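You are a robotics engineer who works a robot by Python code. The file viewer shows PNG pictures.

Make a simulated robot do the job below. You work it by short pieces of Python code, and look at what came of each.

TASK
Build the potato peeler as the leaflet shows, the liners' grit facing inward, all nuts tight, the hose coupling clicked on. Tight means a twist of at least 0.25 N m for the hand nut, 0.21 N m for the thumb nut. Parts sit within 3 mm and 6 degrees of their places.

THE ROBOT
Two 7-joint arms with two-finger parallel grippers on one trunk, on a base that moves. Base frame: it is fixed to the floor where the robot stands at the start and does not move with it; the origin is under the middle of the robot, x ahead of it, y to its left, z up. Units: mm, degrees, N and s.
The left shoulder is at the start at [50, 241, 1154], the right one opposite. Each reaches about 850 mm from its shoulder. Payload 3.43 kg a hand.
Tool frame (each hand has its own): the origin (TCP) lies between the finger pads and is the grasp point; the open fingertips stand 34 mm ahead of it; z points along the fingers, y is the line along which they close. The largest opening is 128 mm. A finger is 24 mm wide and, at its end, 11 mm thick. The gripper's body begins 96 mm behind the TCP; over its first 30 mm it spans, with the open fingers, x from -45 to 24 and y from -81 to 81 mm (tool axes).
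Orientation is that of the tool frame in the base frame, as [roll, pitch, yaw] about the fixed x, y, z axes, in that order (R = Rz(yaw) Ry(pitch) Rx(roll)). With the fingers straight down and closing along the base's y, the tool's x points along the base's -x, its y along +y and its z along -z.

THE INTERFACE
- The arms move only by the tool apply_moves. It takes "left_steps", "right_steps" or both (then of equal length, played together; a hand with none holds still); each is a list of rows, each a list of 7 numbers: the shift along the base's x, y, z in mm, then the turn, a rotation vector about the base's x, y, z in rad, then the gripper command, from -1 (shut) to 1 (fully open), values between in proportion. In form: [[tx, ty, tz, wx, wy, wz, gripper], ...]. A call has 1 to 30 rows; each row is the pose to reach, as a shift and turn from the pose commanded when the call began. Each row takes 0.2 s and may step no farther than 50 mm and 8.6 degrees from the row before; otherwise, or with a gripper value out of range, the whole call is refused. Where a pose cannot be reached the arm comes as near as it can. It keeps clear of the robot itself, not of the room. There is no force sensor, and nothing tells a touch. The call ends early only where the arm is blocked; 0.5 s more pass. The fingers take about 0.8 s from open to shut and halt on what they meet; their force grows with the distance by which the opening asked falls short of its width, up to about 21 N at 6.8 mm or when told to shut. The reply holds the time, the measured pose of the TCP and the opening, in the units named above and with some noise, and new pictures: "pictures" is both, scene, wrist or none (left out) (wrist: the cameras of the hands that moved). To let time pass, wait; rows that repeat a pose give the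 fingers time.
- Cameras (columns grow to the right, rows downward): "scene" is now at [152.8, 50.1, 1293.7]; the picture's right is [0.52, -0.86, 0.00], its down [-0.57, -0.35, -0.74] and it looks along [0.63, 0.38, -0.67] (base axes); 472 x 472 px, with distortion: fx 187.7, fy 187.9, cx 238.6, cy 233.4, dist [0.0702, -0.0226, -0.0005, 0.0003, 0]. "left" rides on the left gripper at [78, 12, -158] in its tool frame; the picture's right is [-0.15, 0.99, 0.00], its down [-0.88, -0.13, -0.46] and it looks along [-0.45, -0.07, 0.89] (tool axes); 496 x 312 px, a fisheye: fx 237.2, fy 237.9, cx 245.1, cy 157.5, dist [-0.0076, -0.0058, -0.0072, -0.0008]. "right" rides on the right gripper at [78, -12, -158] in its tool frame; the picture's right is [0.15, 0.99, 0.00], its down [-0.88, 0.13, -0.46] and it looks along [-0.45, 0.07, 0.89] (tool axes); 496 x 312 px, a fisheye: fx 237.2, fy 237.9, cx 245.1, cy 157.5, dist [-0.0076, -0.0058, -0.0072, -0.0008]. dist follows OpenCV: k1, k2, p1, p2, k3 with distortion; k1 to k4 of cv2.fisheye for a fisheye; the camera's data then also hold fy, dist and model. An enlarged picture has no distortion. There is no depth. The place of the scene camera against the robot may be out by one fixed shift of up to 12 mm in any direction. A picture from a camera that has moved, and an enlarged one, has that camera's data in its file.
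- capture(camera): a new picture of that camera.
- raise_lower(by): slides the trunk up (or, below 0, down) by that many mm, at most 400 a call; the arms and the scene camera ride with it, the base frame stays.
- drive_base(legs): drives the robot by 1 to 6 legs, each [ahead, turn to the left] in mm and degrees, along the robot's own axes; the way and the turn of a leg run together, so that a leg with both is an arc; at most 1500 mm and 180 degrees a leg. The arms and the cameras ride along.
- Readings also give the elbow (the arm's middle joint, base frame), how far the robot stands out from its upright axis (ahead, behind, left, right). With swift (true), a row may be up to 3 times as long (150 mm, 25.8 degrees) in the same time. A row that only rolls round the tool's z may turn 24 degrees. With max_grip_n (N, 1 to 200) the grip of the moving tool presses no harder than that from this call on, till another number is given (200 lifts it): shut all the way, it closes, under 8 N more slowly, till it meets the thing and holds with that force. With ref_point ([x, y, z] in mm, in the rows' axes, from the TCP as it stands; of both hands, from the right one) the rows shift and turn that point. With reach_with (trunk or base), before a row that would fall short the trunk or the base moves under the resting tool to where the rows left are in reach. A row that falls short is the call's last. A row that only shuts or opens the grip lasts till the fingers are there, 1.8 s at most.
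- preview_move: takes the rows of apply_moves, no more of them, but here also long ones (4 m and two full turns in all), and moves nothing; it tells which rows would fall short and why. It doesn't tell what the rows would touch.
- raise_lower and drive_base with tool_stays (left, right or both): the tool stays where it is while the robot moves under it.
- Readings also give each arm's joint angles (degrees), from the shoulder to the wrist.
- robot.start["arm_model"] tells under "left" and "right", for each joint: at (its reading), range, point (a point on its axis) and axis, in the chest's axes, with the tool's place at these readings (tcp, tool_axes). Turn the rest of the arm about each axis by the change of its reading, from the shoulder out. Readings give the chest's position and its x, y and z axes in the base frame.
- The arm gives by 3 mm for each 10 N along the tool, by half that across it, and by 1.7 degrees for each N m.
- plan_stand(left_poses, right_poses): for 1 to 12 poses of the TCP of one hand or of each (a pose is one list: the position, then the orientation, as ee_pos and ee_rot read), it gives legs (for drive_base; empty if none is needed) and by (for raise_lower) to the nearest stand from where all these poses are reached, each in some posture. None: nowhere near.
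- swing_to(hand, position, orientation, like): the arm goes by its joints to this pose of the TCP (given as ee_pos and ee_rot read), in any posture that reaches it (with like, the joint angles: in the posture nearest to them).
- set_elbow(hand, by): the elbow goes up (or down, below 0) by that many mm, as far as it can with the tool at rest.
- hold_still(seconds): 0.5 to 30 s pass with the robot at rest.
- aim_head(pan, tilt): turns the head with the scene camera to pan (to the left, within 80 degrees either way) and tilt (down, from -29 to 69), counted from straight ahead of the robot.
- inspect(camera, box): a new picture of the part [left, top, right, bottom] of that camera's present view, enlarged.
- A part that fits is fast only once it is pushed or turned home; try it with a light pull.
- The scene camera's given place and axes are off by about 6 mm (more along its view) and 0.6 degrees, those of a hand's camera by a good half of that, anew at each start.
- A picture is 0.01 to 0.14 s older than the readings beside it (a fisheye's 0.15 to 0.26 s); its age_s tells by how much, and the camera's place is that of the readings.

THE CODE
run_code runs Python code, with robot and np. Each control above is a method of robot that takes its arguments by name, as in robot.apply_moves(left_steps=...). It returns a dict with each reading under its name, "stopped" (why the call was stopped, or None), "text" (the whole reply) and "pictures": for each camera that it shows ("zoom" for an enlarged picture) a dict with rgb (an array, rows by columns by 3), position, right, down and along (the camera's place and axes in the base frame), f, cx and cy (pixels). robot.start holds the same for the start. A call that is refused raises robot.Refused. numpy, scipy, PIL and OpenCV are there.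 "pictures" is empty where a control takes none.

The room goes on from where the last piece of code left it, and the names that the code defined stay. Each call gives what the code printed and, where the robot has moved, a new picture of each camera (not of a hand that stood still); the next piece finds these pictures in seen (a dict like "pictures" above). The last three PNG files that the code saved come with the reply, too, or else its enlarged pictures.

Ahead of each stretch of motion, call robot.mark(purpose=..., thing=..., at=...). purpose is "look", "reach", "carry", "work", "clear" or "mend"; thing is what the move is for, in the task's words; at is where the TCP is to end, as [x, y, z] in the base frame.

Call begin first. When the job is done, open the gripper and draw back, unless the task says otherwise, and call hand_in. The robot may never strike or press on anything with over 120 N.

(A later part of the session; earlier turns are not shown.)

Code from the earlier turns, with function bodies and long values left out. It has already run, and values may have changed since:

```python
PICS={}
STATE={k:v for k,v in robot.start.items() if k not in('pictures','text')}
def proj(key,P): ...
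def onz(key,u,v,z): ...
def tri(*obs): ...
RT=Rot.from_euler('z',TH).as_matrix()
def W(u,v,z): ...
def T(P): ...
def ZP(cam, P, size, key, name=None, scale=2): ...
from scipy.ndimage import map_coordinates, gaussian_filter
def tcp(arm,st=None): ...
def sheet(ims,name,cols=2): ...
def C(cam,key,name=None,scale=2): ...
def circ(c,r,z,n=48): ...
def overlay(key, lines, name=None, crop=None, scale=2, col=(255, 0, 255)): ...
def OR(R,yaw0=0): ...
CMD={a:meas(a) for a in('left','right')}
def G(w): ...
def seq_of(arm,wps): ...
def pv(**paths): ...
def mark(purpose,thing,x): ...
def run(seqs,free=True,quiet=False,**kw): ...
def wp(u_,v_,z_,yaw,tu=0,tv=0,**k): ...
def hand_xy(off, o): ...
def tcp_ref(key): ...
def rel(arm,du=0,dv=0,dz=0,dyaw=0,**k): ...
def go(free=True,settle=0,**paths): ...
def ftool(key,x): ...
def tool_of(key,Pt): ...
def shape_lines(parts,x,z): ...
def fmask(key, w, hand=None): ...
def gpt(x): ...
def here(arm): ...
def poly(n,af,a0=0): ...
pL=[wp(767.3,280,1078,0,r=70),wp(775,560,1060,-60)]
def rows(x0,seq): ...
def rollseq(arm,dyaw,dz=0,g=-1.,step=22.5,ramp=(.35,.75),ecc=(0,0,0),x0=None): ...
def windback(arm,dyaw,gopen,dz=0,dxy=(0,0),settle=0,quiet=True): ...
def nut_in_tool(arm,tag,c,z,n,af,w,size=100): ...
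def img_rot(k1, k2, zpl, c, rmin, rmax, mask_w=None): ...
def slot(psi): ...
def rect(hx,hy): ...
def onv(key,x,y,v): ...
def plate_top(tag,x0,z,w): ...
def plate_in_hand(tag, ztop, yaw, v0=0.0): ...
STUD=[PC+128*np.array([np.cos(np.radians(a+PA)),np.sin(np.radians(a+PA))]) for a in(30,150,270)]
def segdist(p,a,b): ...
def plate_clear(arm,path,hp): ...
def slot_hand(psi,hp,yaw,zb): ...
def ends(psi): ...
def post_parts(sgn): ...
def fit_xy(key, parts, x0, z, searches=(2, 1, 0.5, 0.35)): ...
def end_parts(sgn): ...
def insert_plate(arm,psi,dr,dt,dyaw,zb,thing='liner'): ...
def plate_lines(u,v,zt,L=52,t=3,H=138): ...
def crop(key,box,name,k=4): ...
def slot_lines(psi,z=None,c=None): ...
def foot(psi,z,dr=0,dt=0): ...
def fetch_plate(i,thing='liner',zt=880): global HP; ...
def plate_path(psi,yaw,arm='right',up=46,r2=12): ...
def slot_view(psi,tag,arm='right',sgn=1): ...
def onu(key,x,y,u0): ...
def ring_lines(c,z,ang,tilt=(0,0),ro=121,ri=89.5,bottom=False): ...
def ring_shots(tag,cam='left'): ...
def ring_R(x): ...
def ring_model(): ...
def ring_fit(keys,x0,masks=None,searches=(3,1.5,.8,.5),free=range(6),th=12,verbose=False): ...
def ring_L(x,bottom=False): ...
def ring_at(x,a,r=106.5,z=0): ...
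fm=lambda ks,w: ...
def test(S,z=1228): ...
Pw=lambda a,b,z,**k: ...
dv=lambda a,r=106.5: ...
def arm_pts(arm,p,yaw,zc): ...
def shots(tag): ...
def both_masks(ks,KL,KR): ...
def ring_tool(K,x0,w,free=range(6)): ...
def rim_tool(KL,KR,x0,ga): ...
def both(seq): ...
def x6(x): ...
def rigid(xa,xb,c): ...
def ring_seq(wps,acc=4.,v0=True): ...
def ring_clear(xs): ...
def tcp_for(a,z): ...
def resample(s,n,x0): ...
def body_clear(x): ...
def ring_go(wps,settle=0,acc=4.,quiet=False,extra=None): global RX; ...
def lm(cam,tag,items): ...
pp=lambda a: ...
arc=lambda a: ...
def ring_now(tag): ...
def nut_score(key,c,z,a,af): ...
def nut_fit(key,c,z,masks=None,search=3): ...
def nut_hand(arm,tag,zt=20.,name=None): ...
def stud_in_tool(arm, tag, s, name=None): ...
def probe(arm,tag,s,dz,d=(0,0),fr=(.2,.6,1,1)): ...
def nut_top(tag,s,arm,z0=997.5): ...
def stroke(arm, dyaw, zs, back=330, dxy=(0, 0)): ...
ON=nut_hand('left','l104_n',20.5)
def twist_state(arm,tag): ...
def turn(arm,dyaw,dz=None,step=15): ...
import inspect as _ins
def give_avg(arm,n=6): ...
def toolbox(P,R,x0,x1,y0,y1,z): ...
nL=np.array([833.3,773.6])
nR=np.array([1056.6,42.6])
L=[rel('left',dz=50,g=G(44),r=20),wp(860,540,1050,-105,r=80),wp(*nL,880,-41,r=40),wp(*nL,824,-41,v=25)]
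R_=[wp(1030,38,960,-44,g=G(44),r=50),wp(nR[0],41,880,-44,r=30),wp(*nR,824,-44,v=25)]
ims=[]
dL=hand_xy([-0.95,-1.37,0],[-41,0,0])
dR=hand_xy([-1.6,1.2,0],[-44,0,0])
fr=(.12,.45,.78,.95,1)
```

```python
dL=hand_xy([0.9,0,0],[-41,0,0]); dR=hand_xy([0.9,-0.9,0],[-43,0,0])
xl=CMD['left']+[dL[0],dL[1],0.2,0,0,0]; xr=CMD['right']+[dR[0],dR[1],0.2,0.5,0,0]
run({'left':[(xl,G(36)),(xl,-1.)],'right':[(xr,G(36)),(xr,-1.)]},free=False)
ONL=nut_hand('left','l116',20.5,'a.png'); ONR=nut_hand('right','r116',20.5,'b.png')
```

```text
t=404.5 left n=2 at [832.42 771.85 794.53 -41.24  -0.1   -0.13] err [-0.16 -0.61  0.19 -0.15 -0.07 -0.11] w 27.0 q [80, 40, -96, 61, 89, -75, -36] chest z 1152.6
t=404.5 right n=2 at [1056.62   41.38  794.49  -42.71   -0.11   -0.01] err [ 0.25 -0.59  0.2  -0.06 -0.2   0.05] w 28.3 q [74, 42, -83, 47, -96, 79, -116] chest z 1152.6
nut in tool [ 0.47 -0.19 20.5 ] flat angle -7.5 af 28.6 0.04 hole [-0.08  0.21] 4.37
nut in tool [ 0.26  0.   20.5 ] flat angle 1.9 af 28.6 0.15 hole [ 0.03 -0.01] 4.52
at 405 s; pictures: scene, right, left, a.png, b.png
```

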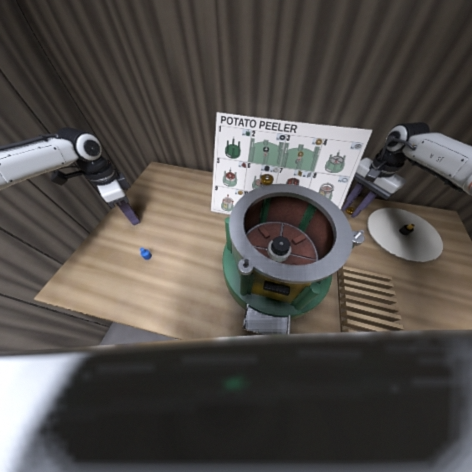

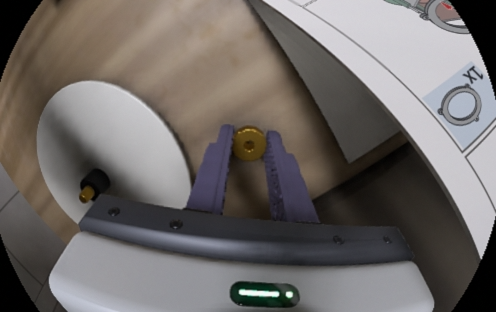

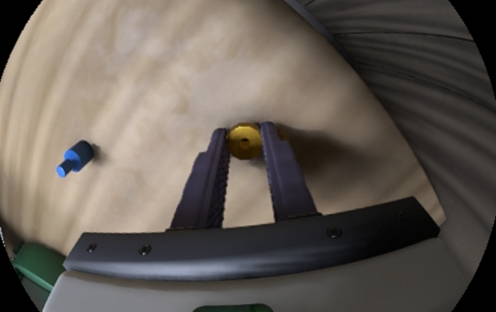

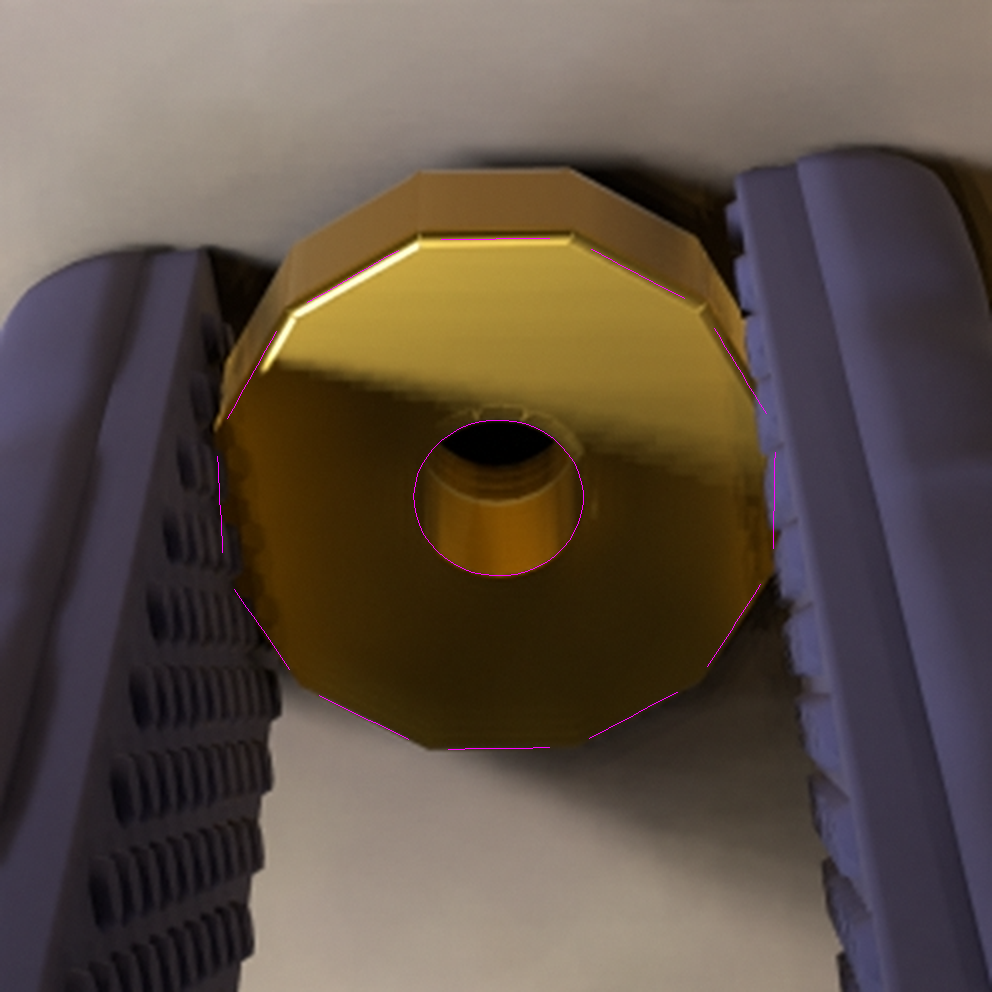

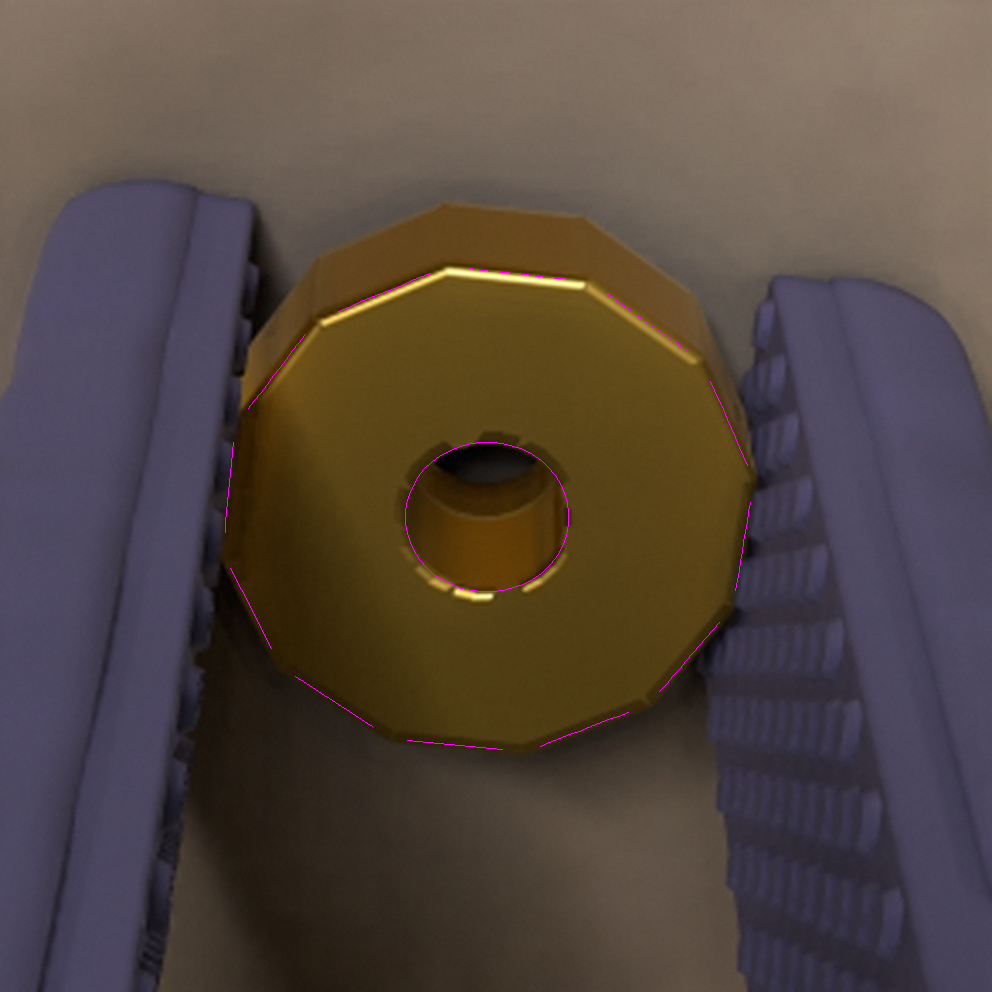

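```python
sF=STUD[1][:2]; sR=STUD[2][:2]; print(sF,sR)
L=[rel('left',dz=40,v=22,r=20),wp(740,580,1030,25,r=80),wp(sF[0]+4,sF[1]+30,1066,75,r=25),wp(*sF,1039,75,v=18)]
R_=[rel('right',dz=60,v=22,r=25),wp(930,50,1010,-10,r=80),wp(sR[0]+18,sR[1]-22,1066,66,r=25),wp(*sR,1039,66,v=18)]
pv(left=L,right=R_)
sl=seq_of('left',L); sr=seq_of('right',R_)
def pvseq(d):
    n=max(len(s) for s in d.values()); d={a:s+[s[-1]]*(n-len(s)) for a,s in d.items()}
    r=robot.preview_move(**{a+'_steps':rows(CMD[a],s) for a,s in d.items()}); print(r['text'])
xl=sl[-1][0]; xr=sr[-1][0]
pvseq({'left':sl[2::3]+[(xl+[0,0,-22,-a,0,0],-1) for a in range(0,331,30)],'right':sr[2::3]+[(xr+[0,0,-22,-a,0,0],-1) for a in range(0,331,30)]})
print(len(sl),len(sr))
```

```text
[656.6  343.55] [767.89 151.8 ]
20 rows: every row is in reach
every row is in reach
20 20
at 405 s; pictures: scene
```

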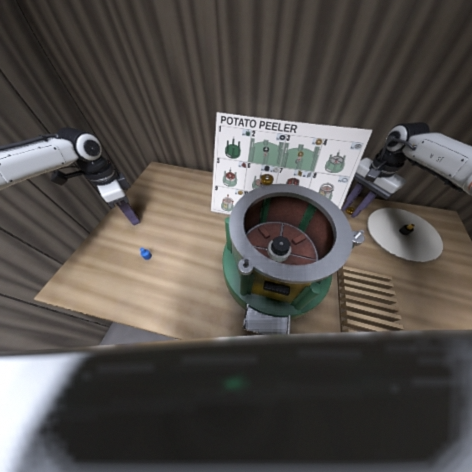

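```python
mark('carry','thumb nuts',[*sF,1039])
go(left=L,right=R_,settle=2)
print(STATE["left joints allow a turn about the tool's z of"],STATE["right joints allow a turn about the tool's z of"])
ONL=nut_hand('left','l117n',20.5); ONR=nut_hand('right','r117n',20.5)
tL=stud_in_tool('left','l117',sF,'a.png'); tR=stud_in_tool('right','r117',sR,'b.png')
```

```text
t=409.0 left n=22 at [ 655.19  344.86 1038.84   74.9     0.16   -0.12] err [-1.42  1.31 -0.16 -0.1   0.16 -0.12] w 0.3 q [118, 9, -89, 112, 117, -85, 160] chest z 1149.0
t=409.0 right n=22 at [ 769.47  152.41 1038.9    66.17   -0.31    0.16] err [ 1.58  0.61 -0.1   0.17 -0.31  0.16] w 0.0 q [97, 60, -70, 126, -71, 108, -160] chest z 1149.0
[340.0, -50.0] [340.0, -10.0]
code164:5: RuntimeWarning: invalid value encountered in scalar divide
  w=np.prod([m(Pm,zz) for m in masks],0) if masks else np.ones(len(Pm)); f=lambda t:sample(key,np.c_[Pm+Nm*t,zz]); return (np.sqrt(np.linalg.norm(f(.15)-f(-.15),axis=1))*w).sum()/w.sum()
Traceback (most recent call last):
  File "code188", line 4, in <module>
    ONL=nut_hand('left','l117n',20.5); ONR=nut_hand('right','r117n',20.5)
  File "code164", line 19, in nut_hand
    P,R=tcp(arm); ZP(arm,P+R@[0,0,zt],64,tag); c=ftool(tag,[0,0,zt]); x,af,e,dh,rh=nut_fit(tag,c,c[2],[fmask(tag,STATE[arm+'_width'])])
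                                                                                   ~~~~~~~^^^^^^^^^^^^^^^^^^^^^^^^^^^^^^^^^^^^^^^^^^^^^
  File "code164", line 12, in nut_fit
    x,e,pp_=fitshape(key,poly(12,best[3]),[*best[1],best[2]],z,searches=(.6,.4,.3),mask=masks[0] if masks else None)
                                 ~~~~^^^
IndexError: tuple index out of range
at 409 s; pictures: scene, right, left, 1634_zoom.png
```

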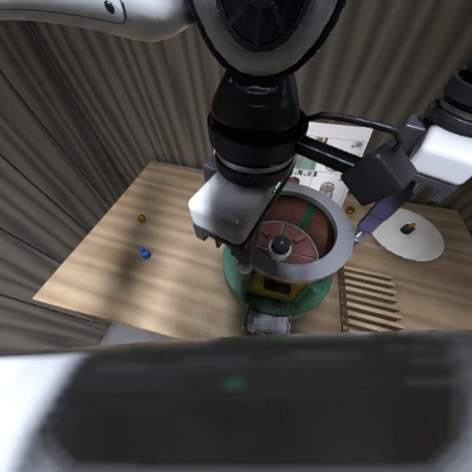

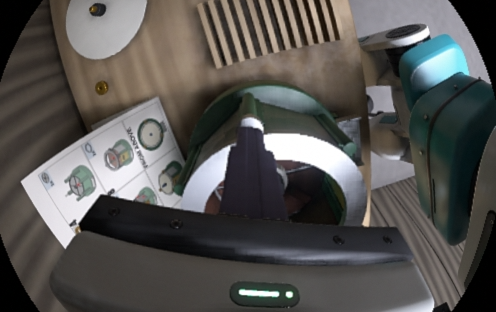

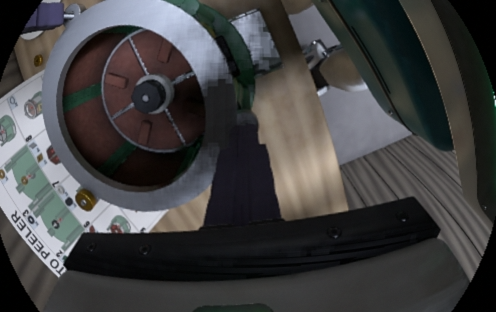

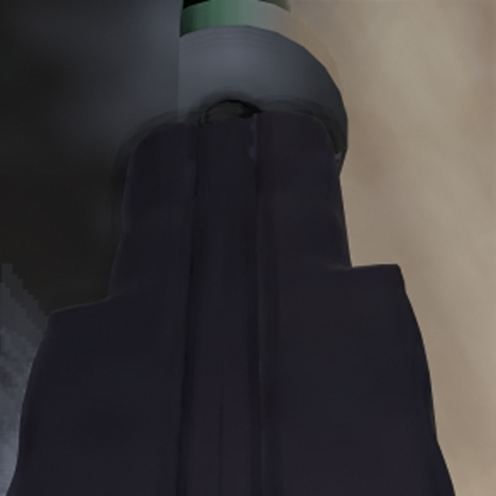

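```python
C('scene','s118')
pL=T(onz('s118',[284,436],770)) if True else None
print(pL)
ZP('scene',W(pL[0],pL[1],770),45,'s118L'); ZP('scene',W(1057,42,770),45,'s118R'); ZP('right',W(1057,42,770),45,'r118R')
sheet([overlay(k,[],scale=1) for k in ['s118L','s118R','r118R']],'a.png',3)
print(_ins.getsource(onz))
```

```text
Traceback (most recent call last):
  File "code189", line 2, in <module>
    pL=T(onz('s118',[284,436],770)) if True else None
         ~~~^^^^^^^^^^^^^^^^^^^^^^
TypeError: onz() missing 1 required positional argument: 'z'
at 409 s; pictures: none, as the robot has not moved
```

```python
pL=T(onz('s118',284,436,770)); print(pL)
ZP('scene',W(pL[0],pL[1],770),45,'s118L'); ZP('scene',W(1057,42,770),45,'s118R'); ZP('right',W(1057,42,770),45,'r118R')
sheet([overlay(k,[],scale=1) for k in ['s118L','s118R','r118R']],'a.png',3)
```

```text
[838.44 741.1  770.  ]
at 409 s; pictures: a.png
```

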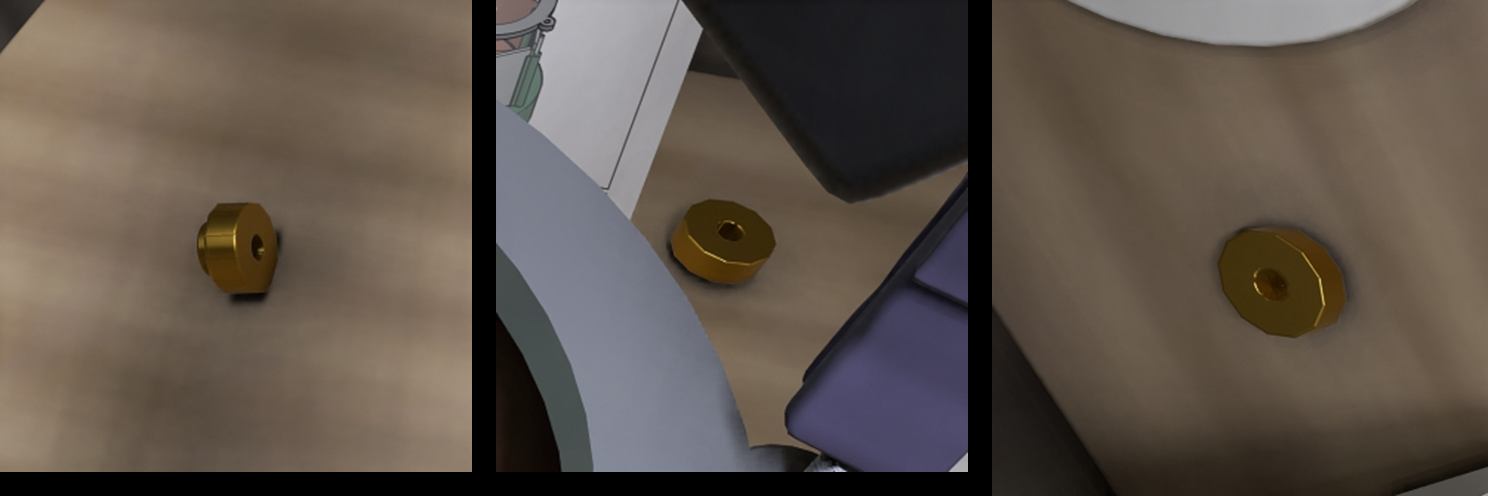

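```python
ks=list(PICS.keys()); print(type(PICS['l116']['state']), list(PICS['l116'].keys()))
last=None
for k in ks[-110:]:
    p=PICS[k]; s=p.get('state')
    if s is None: continue
    try:
        print(k,s['t'],'Lw',s['left_width'],'Lz',round(s['left_ee_pos'][2],1),'Rw',s['right_width']) if s['t']!=last else print('   ',k,end='\n')
        last=s['t']
    except Exception as e: print(k,e)
```

```text
<class 'dict'> ['position', 'right', 'down', 'along', 'f', 'cx', 'cy', 'age_s', 'rgb', 'cam', 'scale', 'state', '_f']
90Ra 347.5 Lw 29.1 Lz 1027.5 Rw 29.1
    90Rb
    s90
    s90F
    l90F
    r90F
    s90m0
    s90m1
    s90m2
    l90m0
    l90m1
    r90m0
    r90m1
91La 348.7 Lw 29.1 Lz 1018.5 Rw 29.1
    91Lb
    91Ra
    91Rb
    s91F
    s91B
92La 350.0 Lw 29.2 Lz 994.6 Rw 29.1
    92Lb
    92Ra
    92Rb
93La 351.0 Lw 43.9 Lz 994.2 Rw 44.2
    93Lb
    93Ra
    93Rb
    s93
    l93_nM
    s93_nM
    l93_nL
    s93_nL
    s93_nR
l94_n 355.4 Lw 43.9 Lz 821.6 Rw 44.2
    s94
l95_n 357.3 Lw 29.2 Lz 794.3 Rw 44.2
    s95
    s95_0
    s95_1
    s95_2
    s95m0
l96_n 361.3 Lw 29.2 Lz 1036.4 Rw 44.2
    l96a
    l96b
    l96c
    s96
l97a 362.6 Lw 29.2 Lz 1029.5 Rw 44.2
    l97b
    l97c
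l98a 363.3 Lw 29.2 Lz 1027.3 Rw 44.2
    l98b
    l98c
    l98_n
    s98
l99a 364.3 Lw 29.2 Lz 1023.0 Rw 44.2
    l99b
    l99c
    l99_n
l100a 365.2 Lw 29.2 Lz 1019.9 Rw 44.2
    l100b
    l100c
    l100_n
l101a 368.8 Lw 29.2 Lz 1018.6 Rw 44.2
    l101b
    l101c
    l101_n
    s101
    s101t
    s101th
s102t 377.5 Lw 27.4 Lz 1015.6 Rw 44.2
    s102th
s103t 386.2 Lw 27.2 Lz 1016.3 Rw 44.2
    s103th
    l104_n
    r104_n
l105a 390.8 Lw 29.3 Lz 1017.7 Rw 44.2
l105b 392.6 Lw 29.3 Lz 1017.4 Rw 44.2
    s105t
    s105th
l106 394.1 Lw 28.8 Lz 1016.3 Rw 44.2
l107 395.5 Lw 27.3 Lz 1016.1 Rw 44.2
l108 396.5 Lw 27.3 Lz 1016.1 Rw 44.2
    l108s
l109s 397.5 Lw 44.1 Lz 1016.1 Rw 44.2
    s109
    s110R
    r110R
    s110L
    r110
    s111
    r111
    s112R
    s112L
l113 402.2 Lw 44.1 Lz 823.7 Rw 44.2
    r113
    r114n
    r114l
    l114c
    s114c
    s114n
    s114l
l115 403.6 Lw 44.2 Lz 793.9 Rw 44.2
    r115
l116 404.5 Lw 27.0 Lz 795.0 Rw 28.3
    r116
l117n 409.0 Lw 0.3 Lz 1038.3 Rw 0.0
    s118
    s118L
    s118R
    r118R
at 409 s; pictures: none, as the robot has not moved
```

```python
ims=[]
for k in ['l95_n','l96_n','l100_n','l101_n','l104_n','l106','l108','l116','r116']:
    w=PICS[k]['state'][k[0]=='l' and 'left_width' or 'right_width']
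    c=ftool(k,[0,0,20.5]); x,af,e,dh,rh=nut_fit(k,c,c[2],[fmask(k,w)]); ya=OR(tcp_ref(k)[1],0)[0]
    print(k,w,'tool',tool_of(k,[x[0],x[1],c[2]]),'ang',round((x[2]-ya+15)%30-15,1),af,e)
    ims.append(overlay(k,[],scale=1))
sheet(ims,'a.png',3)
```

```text
l95_n 29.2 tool [-0.85 -0.1  20.5 ] ang 0.7 28.6 0.05
l96_n 29.2 tool [-0.22  0.24 20.5 ] ang 1.1 28.6 0.13
l100_n 29.2 tool [-0.3   0.25 20.5 ] ang 1.2 28.6 0.1
l101_n 29.2 tool [-0.72  0.01 20.5 ] ang 1.4 27.8 0.14
l104_n 27.2 tool [-0.57 -0.03 20.5 ] ang 7.9 27.8 0.09
l106 28.8 tool [-0.45 -0.09 20.5 ] ang 10.5 29.0 0.05
l108 27.3 tool [-0.45 -0.21 20.5 ] ang -6.8 27.8 0.1
l116 27.0 tool [ 0.47 -0.19 20.5 ] ang -7.5 28.6 0.04
r116 28.3 tool [ 0.26  0.   20.5 ] ang 1.9 28.6 0.15
at 409 s; pictures: a.png
```

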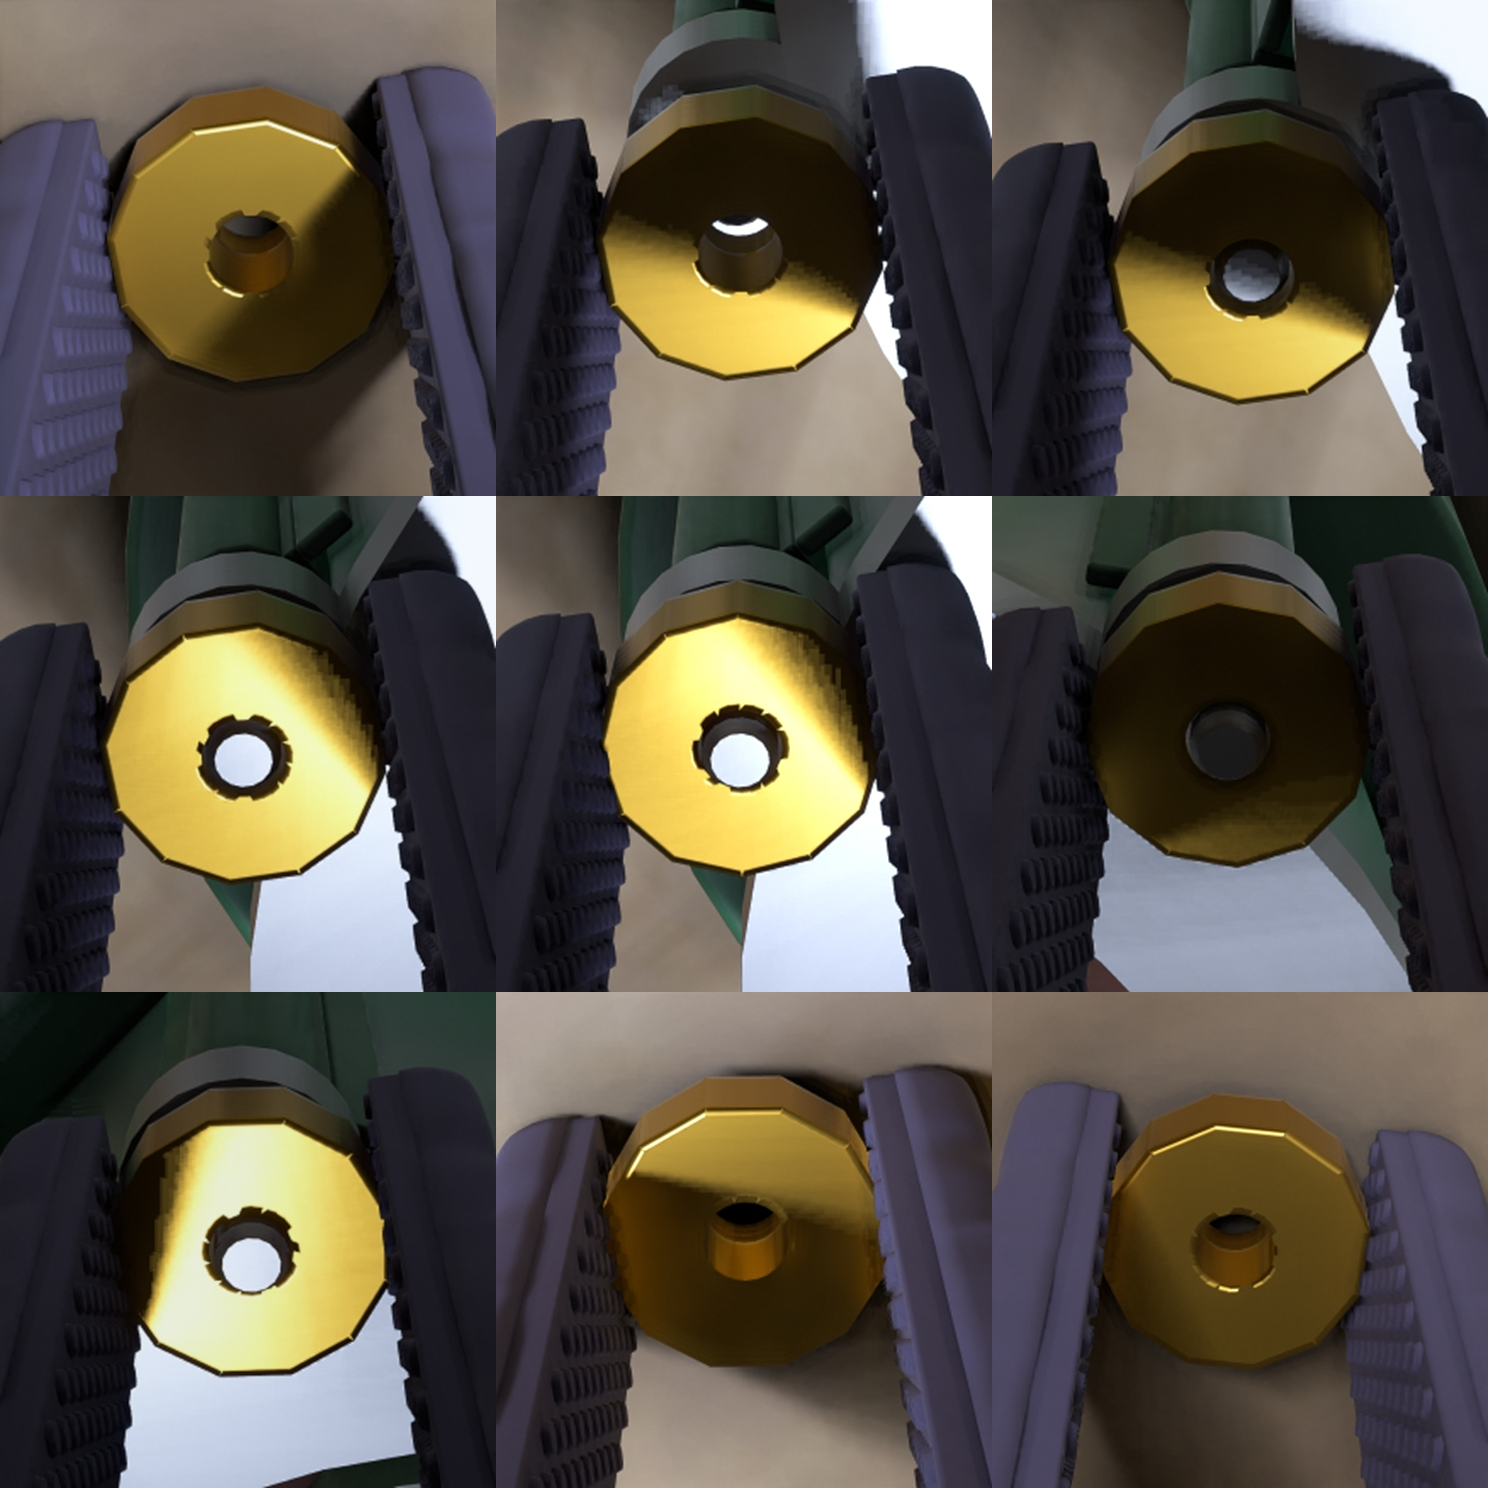

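```python
ZP('scene',W(838.4,741,773),30,'s119L')
def nut_model(c,A,B):
    # c: centre of the top face, A: axis (boss->top), B: normal of one flat
    Cc=np.cross(A,B); a=np.radians(15+30*np.arange(13)); ring=15.17*(np.outer(np.cos(a),B)+np.outer(np.sin(a),Cc))
    b=np.radians(np.arange(0,361,10)); cir=np.outer(np.cos(b),B)+np.outer(np.sin(b),Cc)
    return [c+ring,c-11*A+ring,c+4.5*cir,c-15.1*A+9*cir]
def lying(x): 
    A=np.array([np.cos(np.radians(x[2])),np.sin(np.radians(x[2])),0]); return nut_model(np.array([x[0],x[1],758.3+14.65]),A,np.array([0,0,1.]))
overlay('s119L',lying([836,733,-90]),'a.png')
ZP('right',W(1057,42,773.6),36,'r119R'); x,af,e,dh,rh=nut_fit('r119R',np.array([1057,42,773.6]),773.6,search=6); print(x,af,e,dh,rh)
ZP('scene',W(1057,42,773.6),30,'s119R'); x2,af2,e,dh,rh=nut_fit('s119R',np.array([1057,42,773.6]),773.6,search=6); print(x2,af2,e,dh,rh)
sheet([overlay('r119R',shape_lines(poly(12,af),x,773.6),scale=1),overlay('s119R',shape_lines(poly(12,af2),x2,773.6),scale=1)],'b.png',2)
```

```text
[1055.45   45.34    6.34] 29.0 0.06 [0.01 0.03] 4.37
[1055.86   45.15    6.13] 28.2 0.1 [-0.45  0.13] 4.12
at 409 s; pictures: a.png, b.png
```

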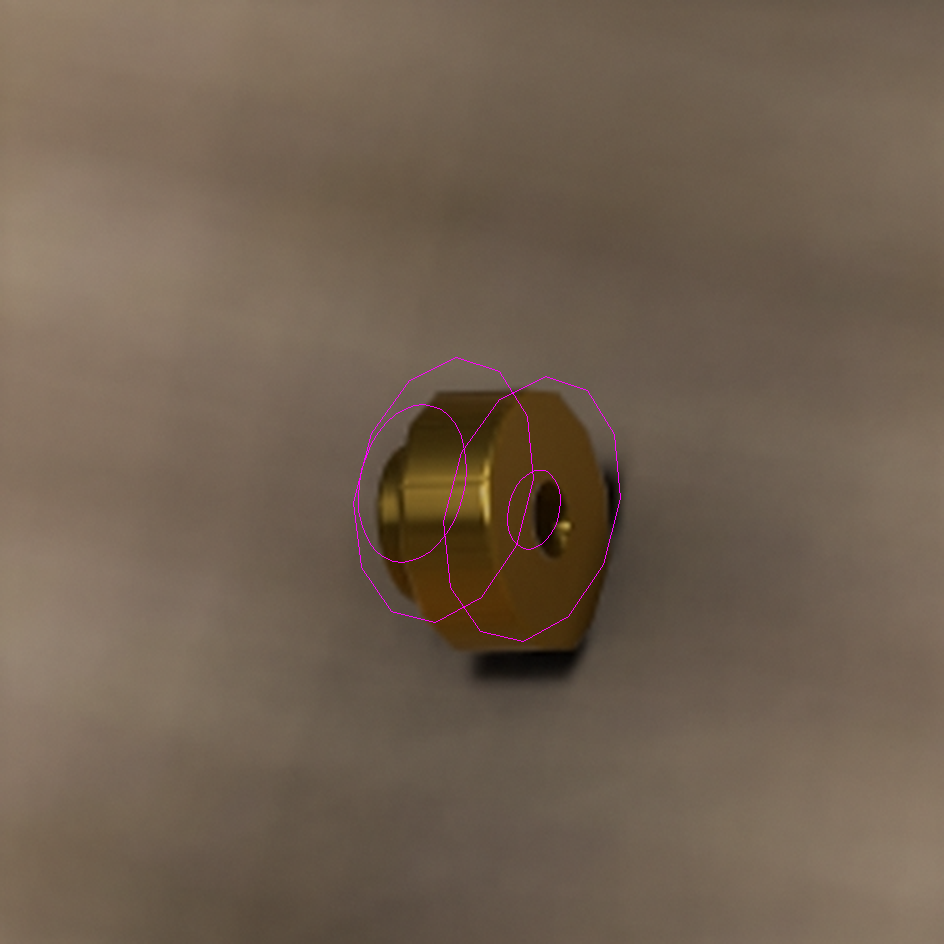

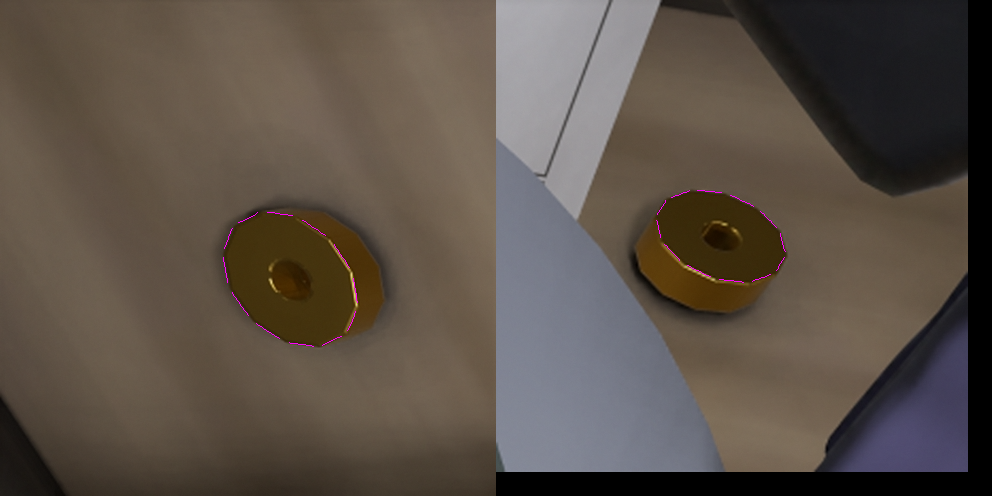

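```python
from scipy.optimize import minimize
def edge_img(key,s=1.):
    im=PICS[key]['rgb'].astype('f4'); g=np.sqrt(sum(gaussian_filter(im[...,c],s,order=o)**2 for c in range(3) for o in((0,1),(1,0)))); return np.sqrt(g)
def dense(L,n=6): return np.concatenate([np.linspace(a,b,n,endpoint=False) for a,b in zip(L[:-1],L[1:])])
def escore(key,E,Q):
    p=PICS[key]; uv=(proj(p,Q@RT.T)+.5)/p['scale']-.5; return map_coordinates(E,[uv[:,1],uv[:,0]],order=1,mode='nearest').mean()
def fit_lying(key,x0,span=(4,4,20)):
    best=None
    def Q(x):
        m=lying(x); return np.concatenate([dense(m[0]),m[2]])
    E=edge_img(key,2.)
    c=[(escore(key,E,Q([a,b,t])),a,b,t) for a in x0[0]+np.arange(-span[0],span[0]+.1,.5) for b in x0[1]+np.arange(-span[1],span[1]+.1,.5) for t in x0[2]+np.arange(-span[2],span[2]+.1,2.)]
    x=np.array(max(c)[1:]); E=edge_img(key,1.)
    r=minimize(lambda x:-escore(key,E,Q(x)),x,method='Nelder-Mead',options=dict(initial_simplex=np.vstack([x,x+np.diag([.3,.3,1.])])))
    return r.x,-r.fun
xl,s=fit_lying('s119L',[835,732,-80]); print(xl,s)
overlay('s119L',lying(xl),'a.png')
```

```text
[835.19 730.53 -72.07] 3.4276719093322754
at 409 s; pictures: a.png
```

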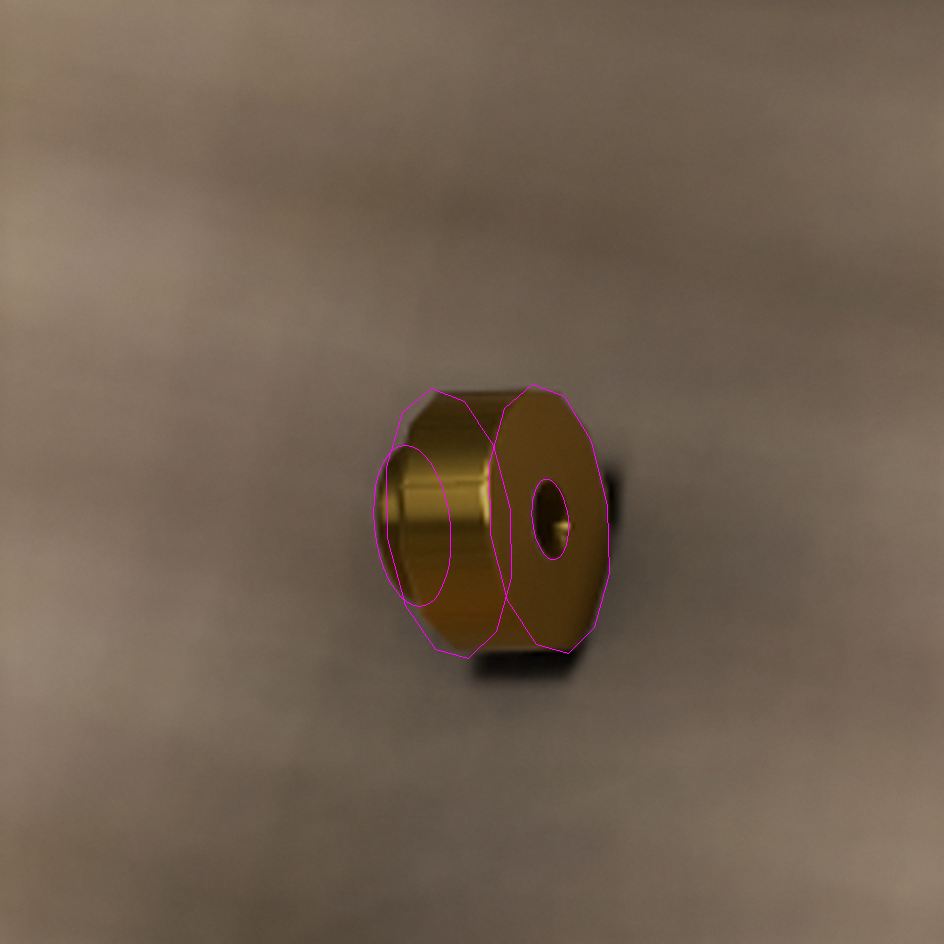

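```python
def lean(yaw,th):
    # th>0: the fingers point away from the camera's side (camera below)
    h=np.array([np.cos(np.radians(yaw)),np.sin(np.radians(yaw))]); return [yaw,th*h[1],-th*h[0]]
def tcp_for(c,off,o): return np.array(c,float)-hand_xy(off,o)
A=np.array([np.cos(np.radians(-72)),np.sin(np.radians(-72)),0]); cW=np.array([834.6,731.2,772.7])-4.85*A
oP=lean(108,50); print(oP,hand_xy([0,0,1],oP),hand_xy([1,0,0],oP),A)
xP=tcp_for(cW,[6,0,21],oP); xH=xP-28*hand_xy([0,0,1],oP)+[0,0,8]; print(xP,xH)
L=[rel('left',dv=25,dz=15,g=G(46),r=15),wp(760,600,990,*lean(95,28),r=90),wp(*(xH+[6,-18,40]),*oP,r=30),wp(*xH,*oP,v=22)]
pv(left=L+[wp(*xP,*oP)])
for ya in (75,60,45,30,100):
    oS=lean(ya,-40); xS=tcp_for([*sF,1004],[6,0,21],oS)
    print(ya,xS,end=' '); pv(left=L+[wp(*xP,*oP,r=0),wp(*(xP+[0,0,60]),*oP),wp(700,480,1060,*oS),wp(*xS,*oS)])
```

```text
[108, np.float64(47.55282581475768), np.float64(15.450849718747367)] [-0.24  0.73 -0.64] [ 0.2  -0.61 -0.77] [ 0.31 -0.95  0.  ]
[836.88 724.18 790.79] [843.51 703.78 816.79]
16 rows: every row is in reach
75 [ 661.29  361.03 1016.23] 35 rows: every row is in reach
60 [ 665.65  359.22 1016.23] 36 rows: every row is in reach
45 [ 669.4   356.34 1016.23] 36 rows: every row is in reach
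30 [ 672.27  352.6  1016.23] 37 rows: every row is in reach
100 [ 653.46  361.37 1016.23] 35 rows: every row is in reach
at 409 s; pictures: scene
```

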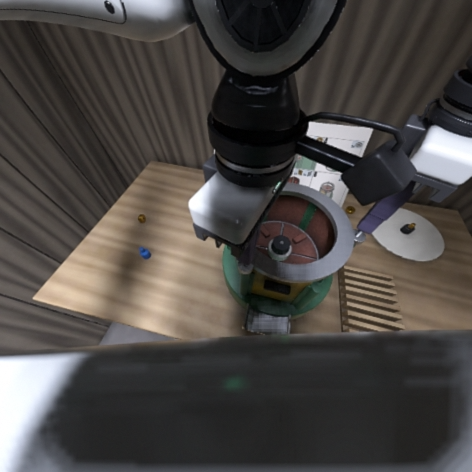

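```python
nR=np.array([1055.0,45.4])
R_=[rel('right',du=22,dv=-18,dz=14,g=G(42),r=15),wp(930,50,1010,-20,r=80),wp(1050,42,885,-53.8,r=35),wp(*nR,822,-53.8,v=25)]
pv(left=L,right=R_)
mark('mend','thumb nuts',xH)
go(left=L,right=R_,settle=2)
tag='r120'; ZP('right',W(*nR,773.6),50,tag); x,af,e,dh,rh=nut_fit(tag,np.array([*nR,773.6]),773.6,[fmask(tag,42)],search=5)
print(x,af,e,dh,rh,'tool',tool_of(tag,[x[0],x[1],773.6])); im1=overlay(tag,shape_lines(poly(12,af),x,773.6),scale=2)
ZP('left',W(834.6,731.2,772.7),60,'l120')
sheet([im1,overlay('l120',lying(xl),scale=2)],'a.png',2)
```

```text
20 rows: every row is in reach
t=413.5 left n=22 at [842.97 702.92 817.13 108.09  47.61  15.75] err [-0.54 -0.86  0.33  0.09  0.06  0.29] w 45.6 q [86, 2, -128, 49, 79, -97, 140] chest z 1150.7
t=413.5 right n=22 at [1053.75   44.16  821.86  -53.74   -0.06   -0.13] err [-1.25 -1.24 -0.14  0.06 -0.06 -0.13] w 41.3 q [76, 45, -82, 52, -96, 82, -102] chest z 1150.7
[1055.73   43.31    6.98] 28.6 0.08 [ 0.02 -0.31] 4.58 tool [-1.14  0.91 49.13]
at 414 s; pictures: scene, right, left, a.png
```

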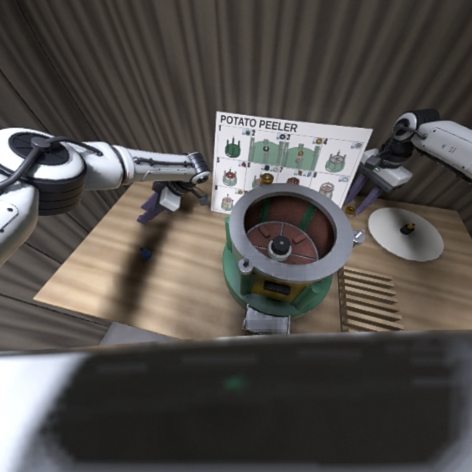

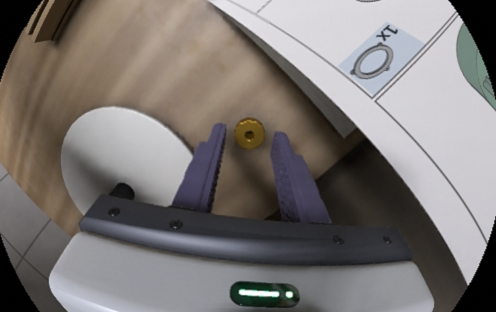

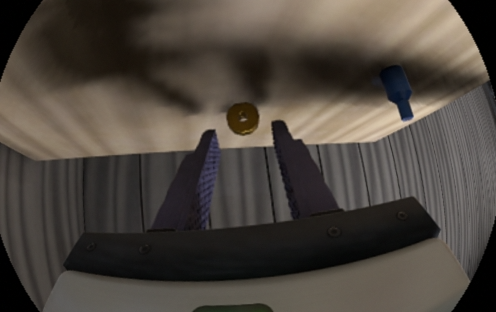

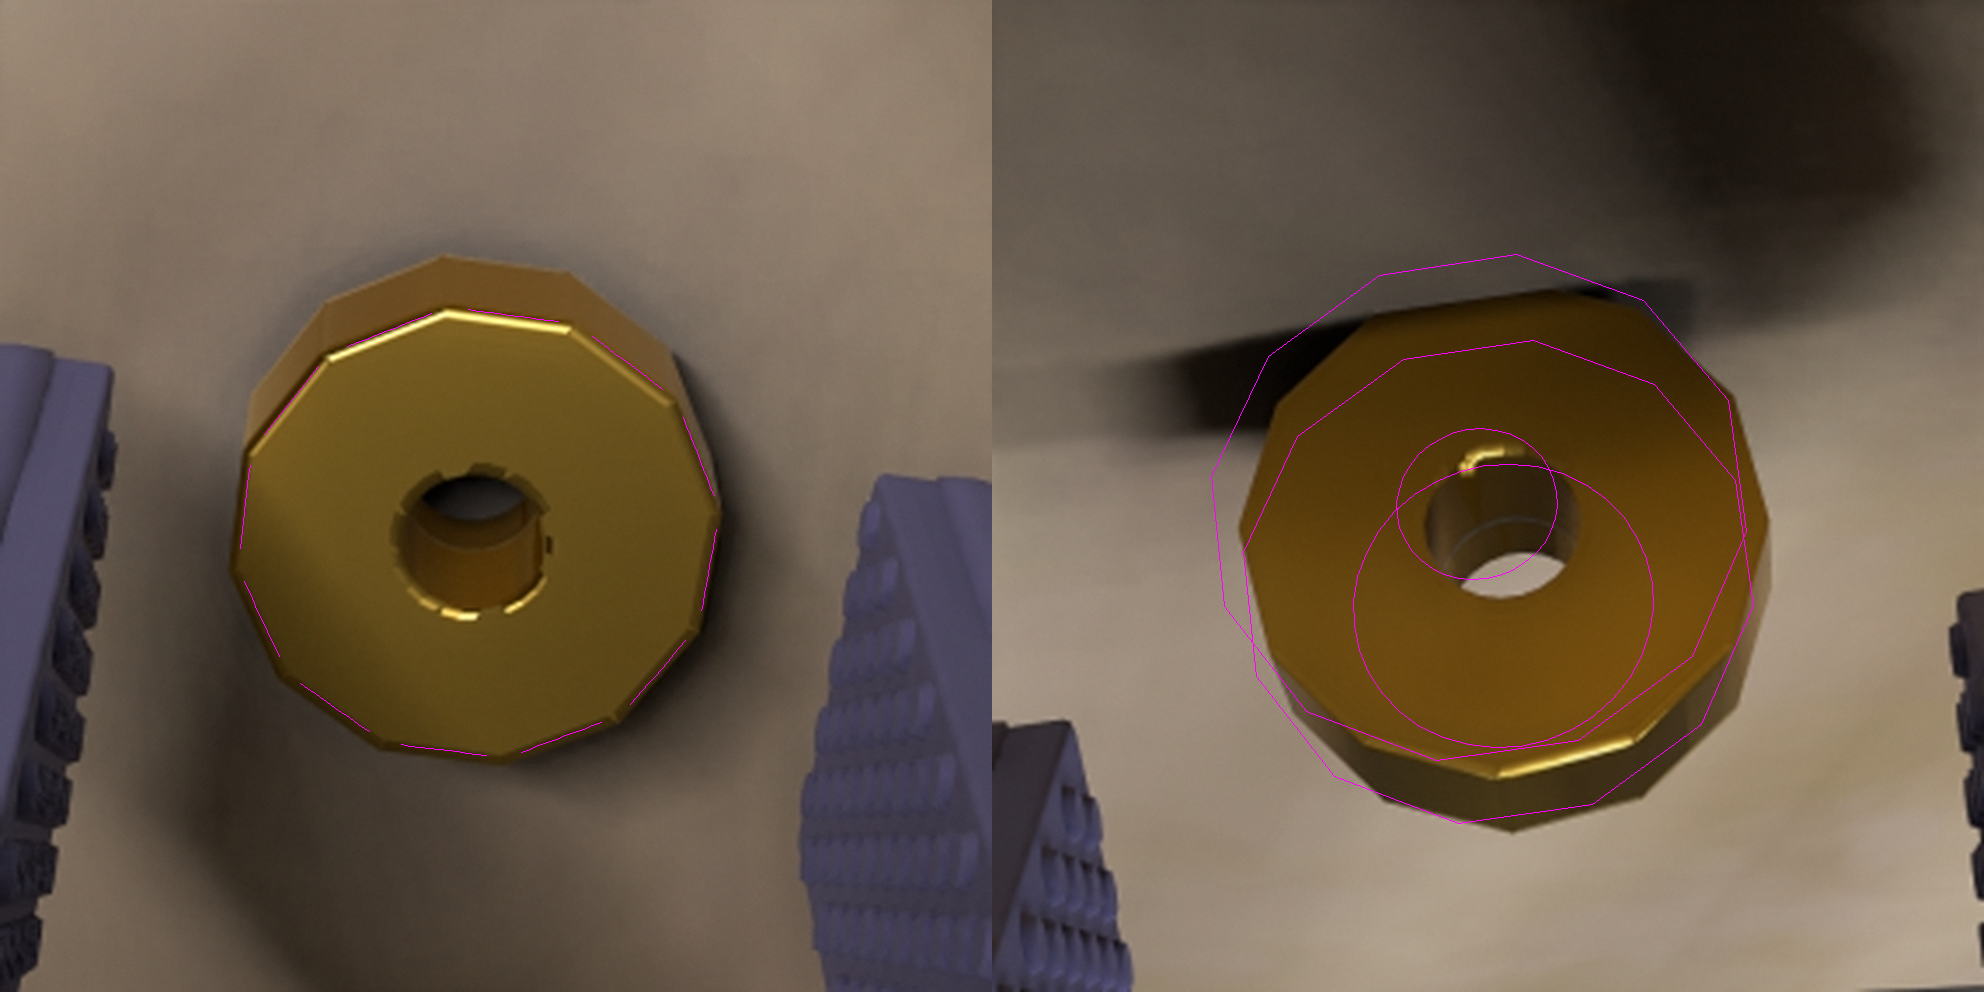

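```python
def lying2(x,z=771.9,R=15.0):
    A=np.array([np.cos(np.radians(x[2])),np.sin(np.radians(x[2])),0]); Bz=np.array([0,0,1.]); Cc=np.cross(A,Bz); r=np.radians(x[3])
    return nut_model2(np.array([x[0],x[1],x[4] if len(x)>4 else z]),A,Bz*np.cos(r)+Cc*np.sin(r),R)
def nut_model2(c,A,B,R=15.):
    Cc=np.cross(A,B); a=np.radians(15+30*np.arange(13)); ring=R*(np.outer(np.cos(a),B)+np.outer(np.sin(a),Cc))
    b=np.radians(np.arange(0,361,10)); cir=np.outer(np.cos(b),B)+np.outer(np.sin(b),Cc)
    return [c+ring,c-9.8*A+ring,c+4.5*cir]
def fit_l(key,x0,free,steps,s=(4.,2.,1.)):
    x=np.array(x0,float)
    for sg in s:
        E=edge_img(key,sg)
        def f(y):
            xx=x.copy(); xx[free]=y; m=lying2(xx); Q=np.concatenate([dense(m[0],10),m[2]]); Q=Q[Q[:,2]>758.5]; return -escore(key,E,Q)
        r=minimize(f,x[free],method='Nelder-Mead',options=dict(initial_simplex=np.vstack([x[free],x[free]+np.diag(steps)*sg/2]))); x[free]=r.x
    return x,round(-r.fun,3)
for ro in(-7.5,7.5):
    print(fit_l('s119L',[835.2,730.5,-72,ro,771.9],[0,1,2],[.5,.5,2]))
    print(fit_l('l120',[833.2,730.5,-72,ro,773.2],[0,1,4],[.5,1.5,.5]))
xs=max([fit_l('s119L',[835.2,730.5,-72,ro,771.9],[0,1,2],[.5,.5,2]) for ro in(-7.5,7.5)],key=lambda a:a[1])[0]
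xh=max([fit_l('l120',[833.2,730.5,-72,ro,773.2],[0,1,4],[.5,1.5,.5]) for ro in(-7.5,7.5)],key=lambda a:a[1])[0]
sheet([overlay('s119L',lying2(xs)),overlay('l120',lying2(xh))],'a.png',2)
print(tool_of('l120',[xh[0],xh[1],xh[4]]), T(tcp_ref('l120')[0]))
P,e=tri(('s119L',*proj('s119L',W(xs[0],xs[1],xs[4]))[0]),('l120',*proj('l120',W(xh[0],xh[1],xh[4]))[0])); print(T(P),e)
```

```text
(array([835.73, 731.29, -73.14,  -7.5 , 771.9 ]), np.float64(3.306))
(array([833.04, 733.57, -72.  ,  -7.5 , 772.76]), np.float64(3.487))
(array([835.74, 731.31, -73.05,   7.5 , 771.9 ]), np.float64(3.519))
(array([833.66, 731.45, -72.  ,   7.5 , 773.82]), np.float64(4.371))
[13.88 -0.25 50.63] [842.9  702.98 816.95]
[834.16 729.24 774.67] [0.1, 0.1]
at 414 s; pictures: a.png
```

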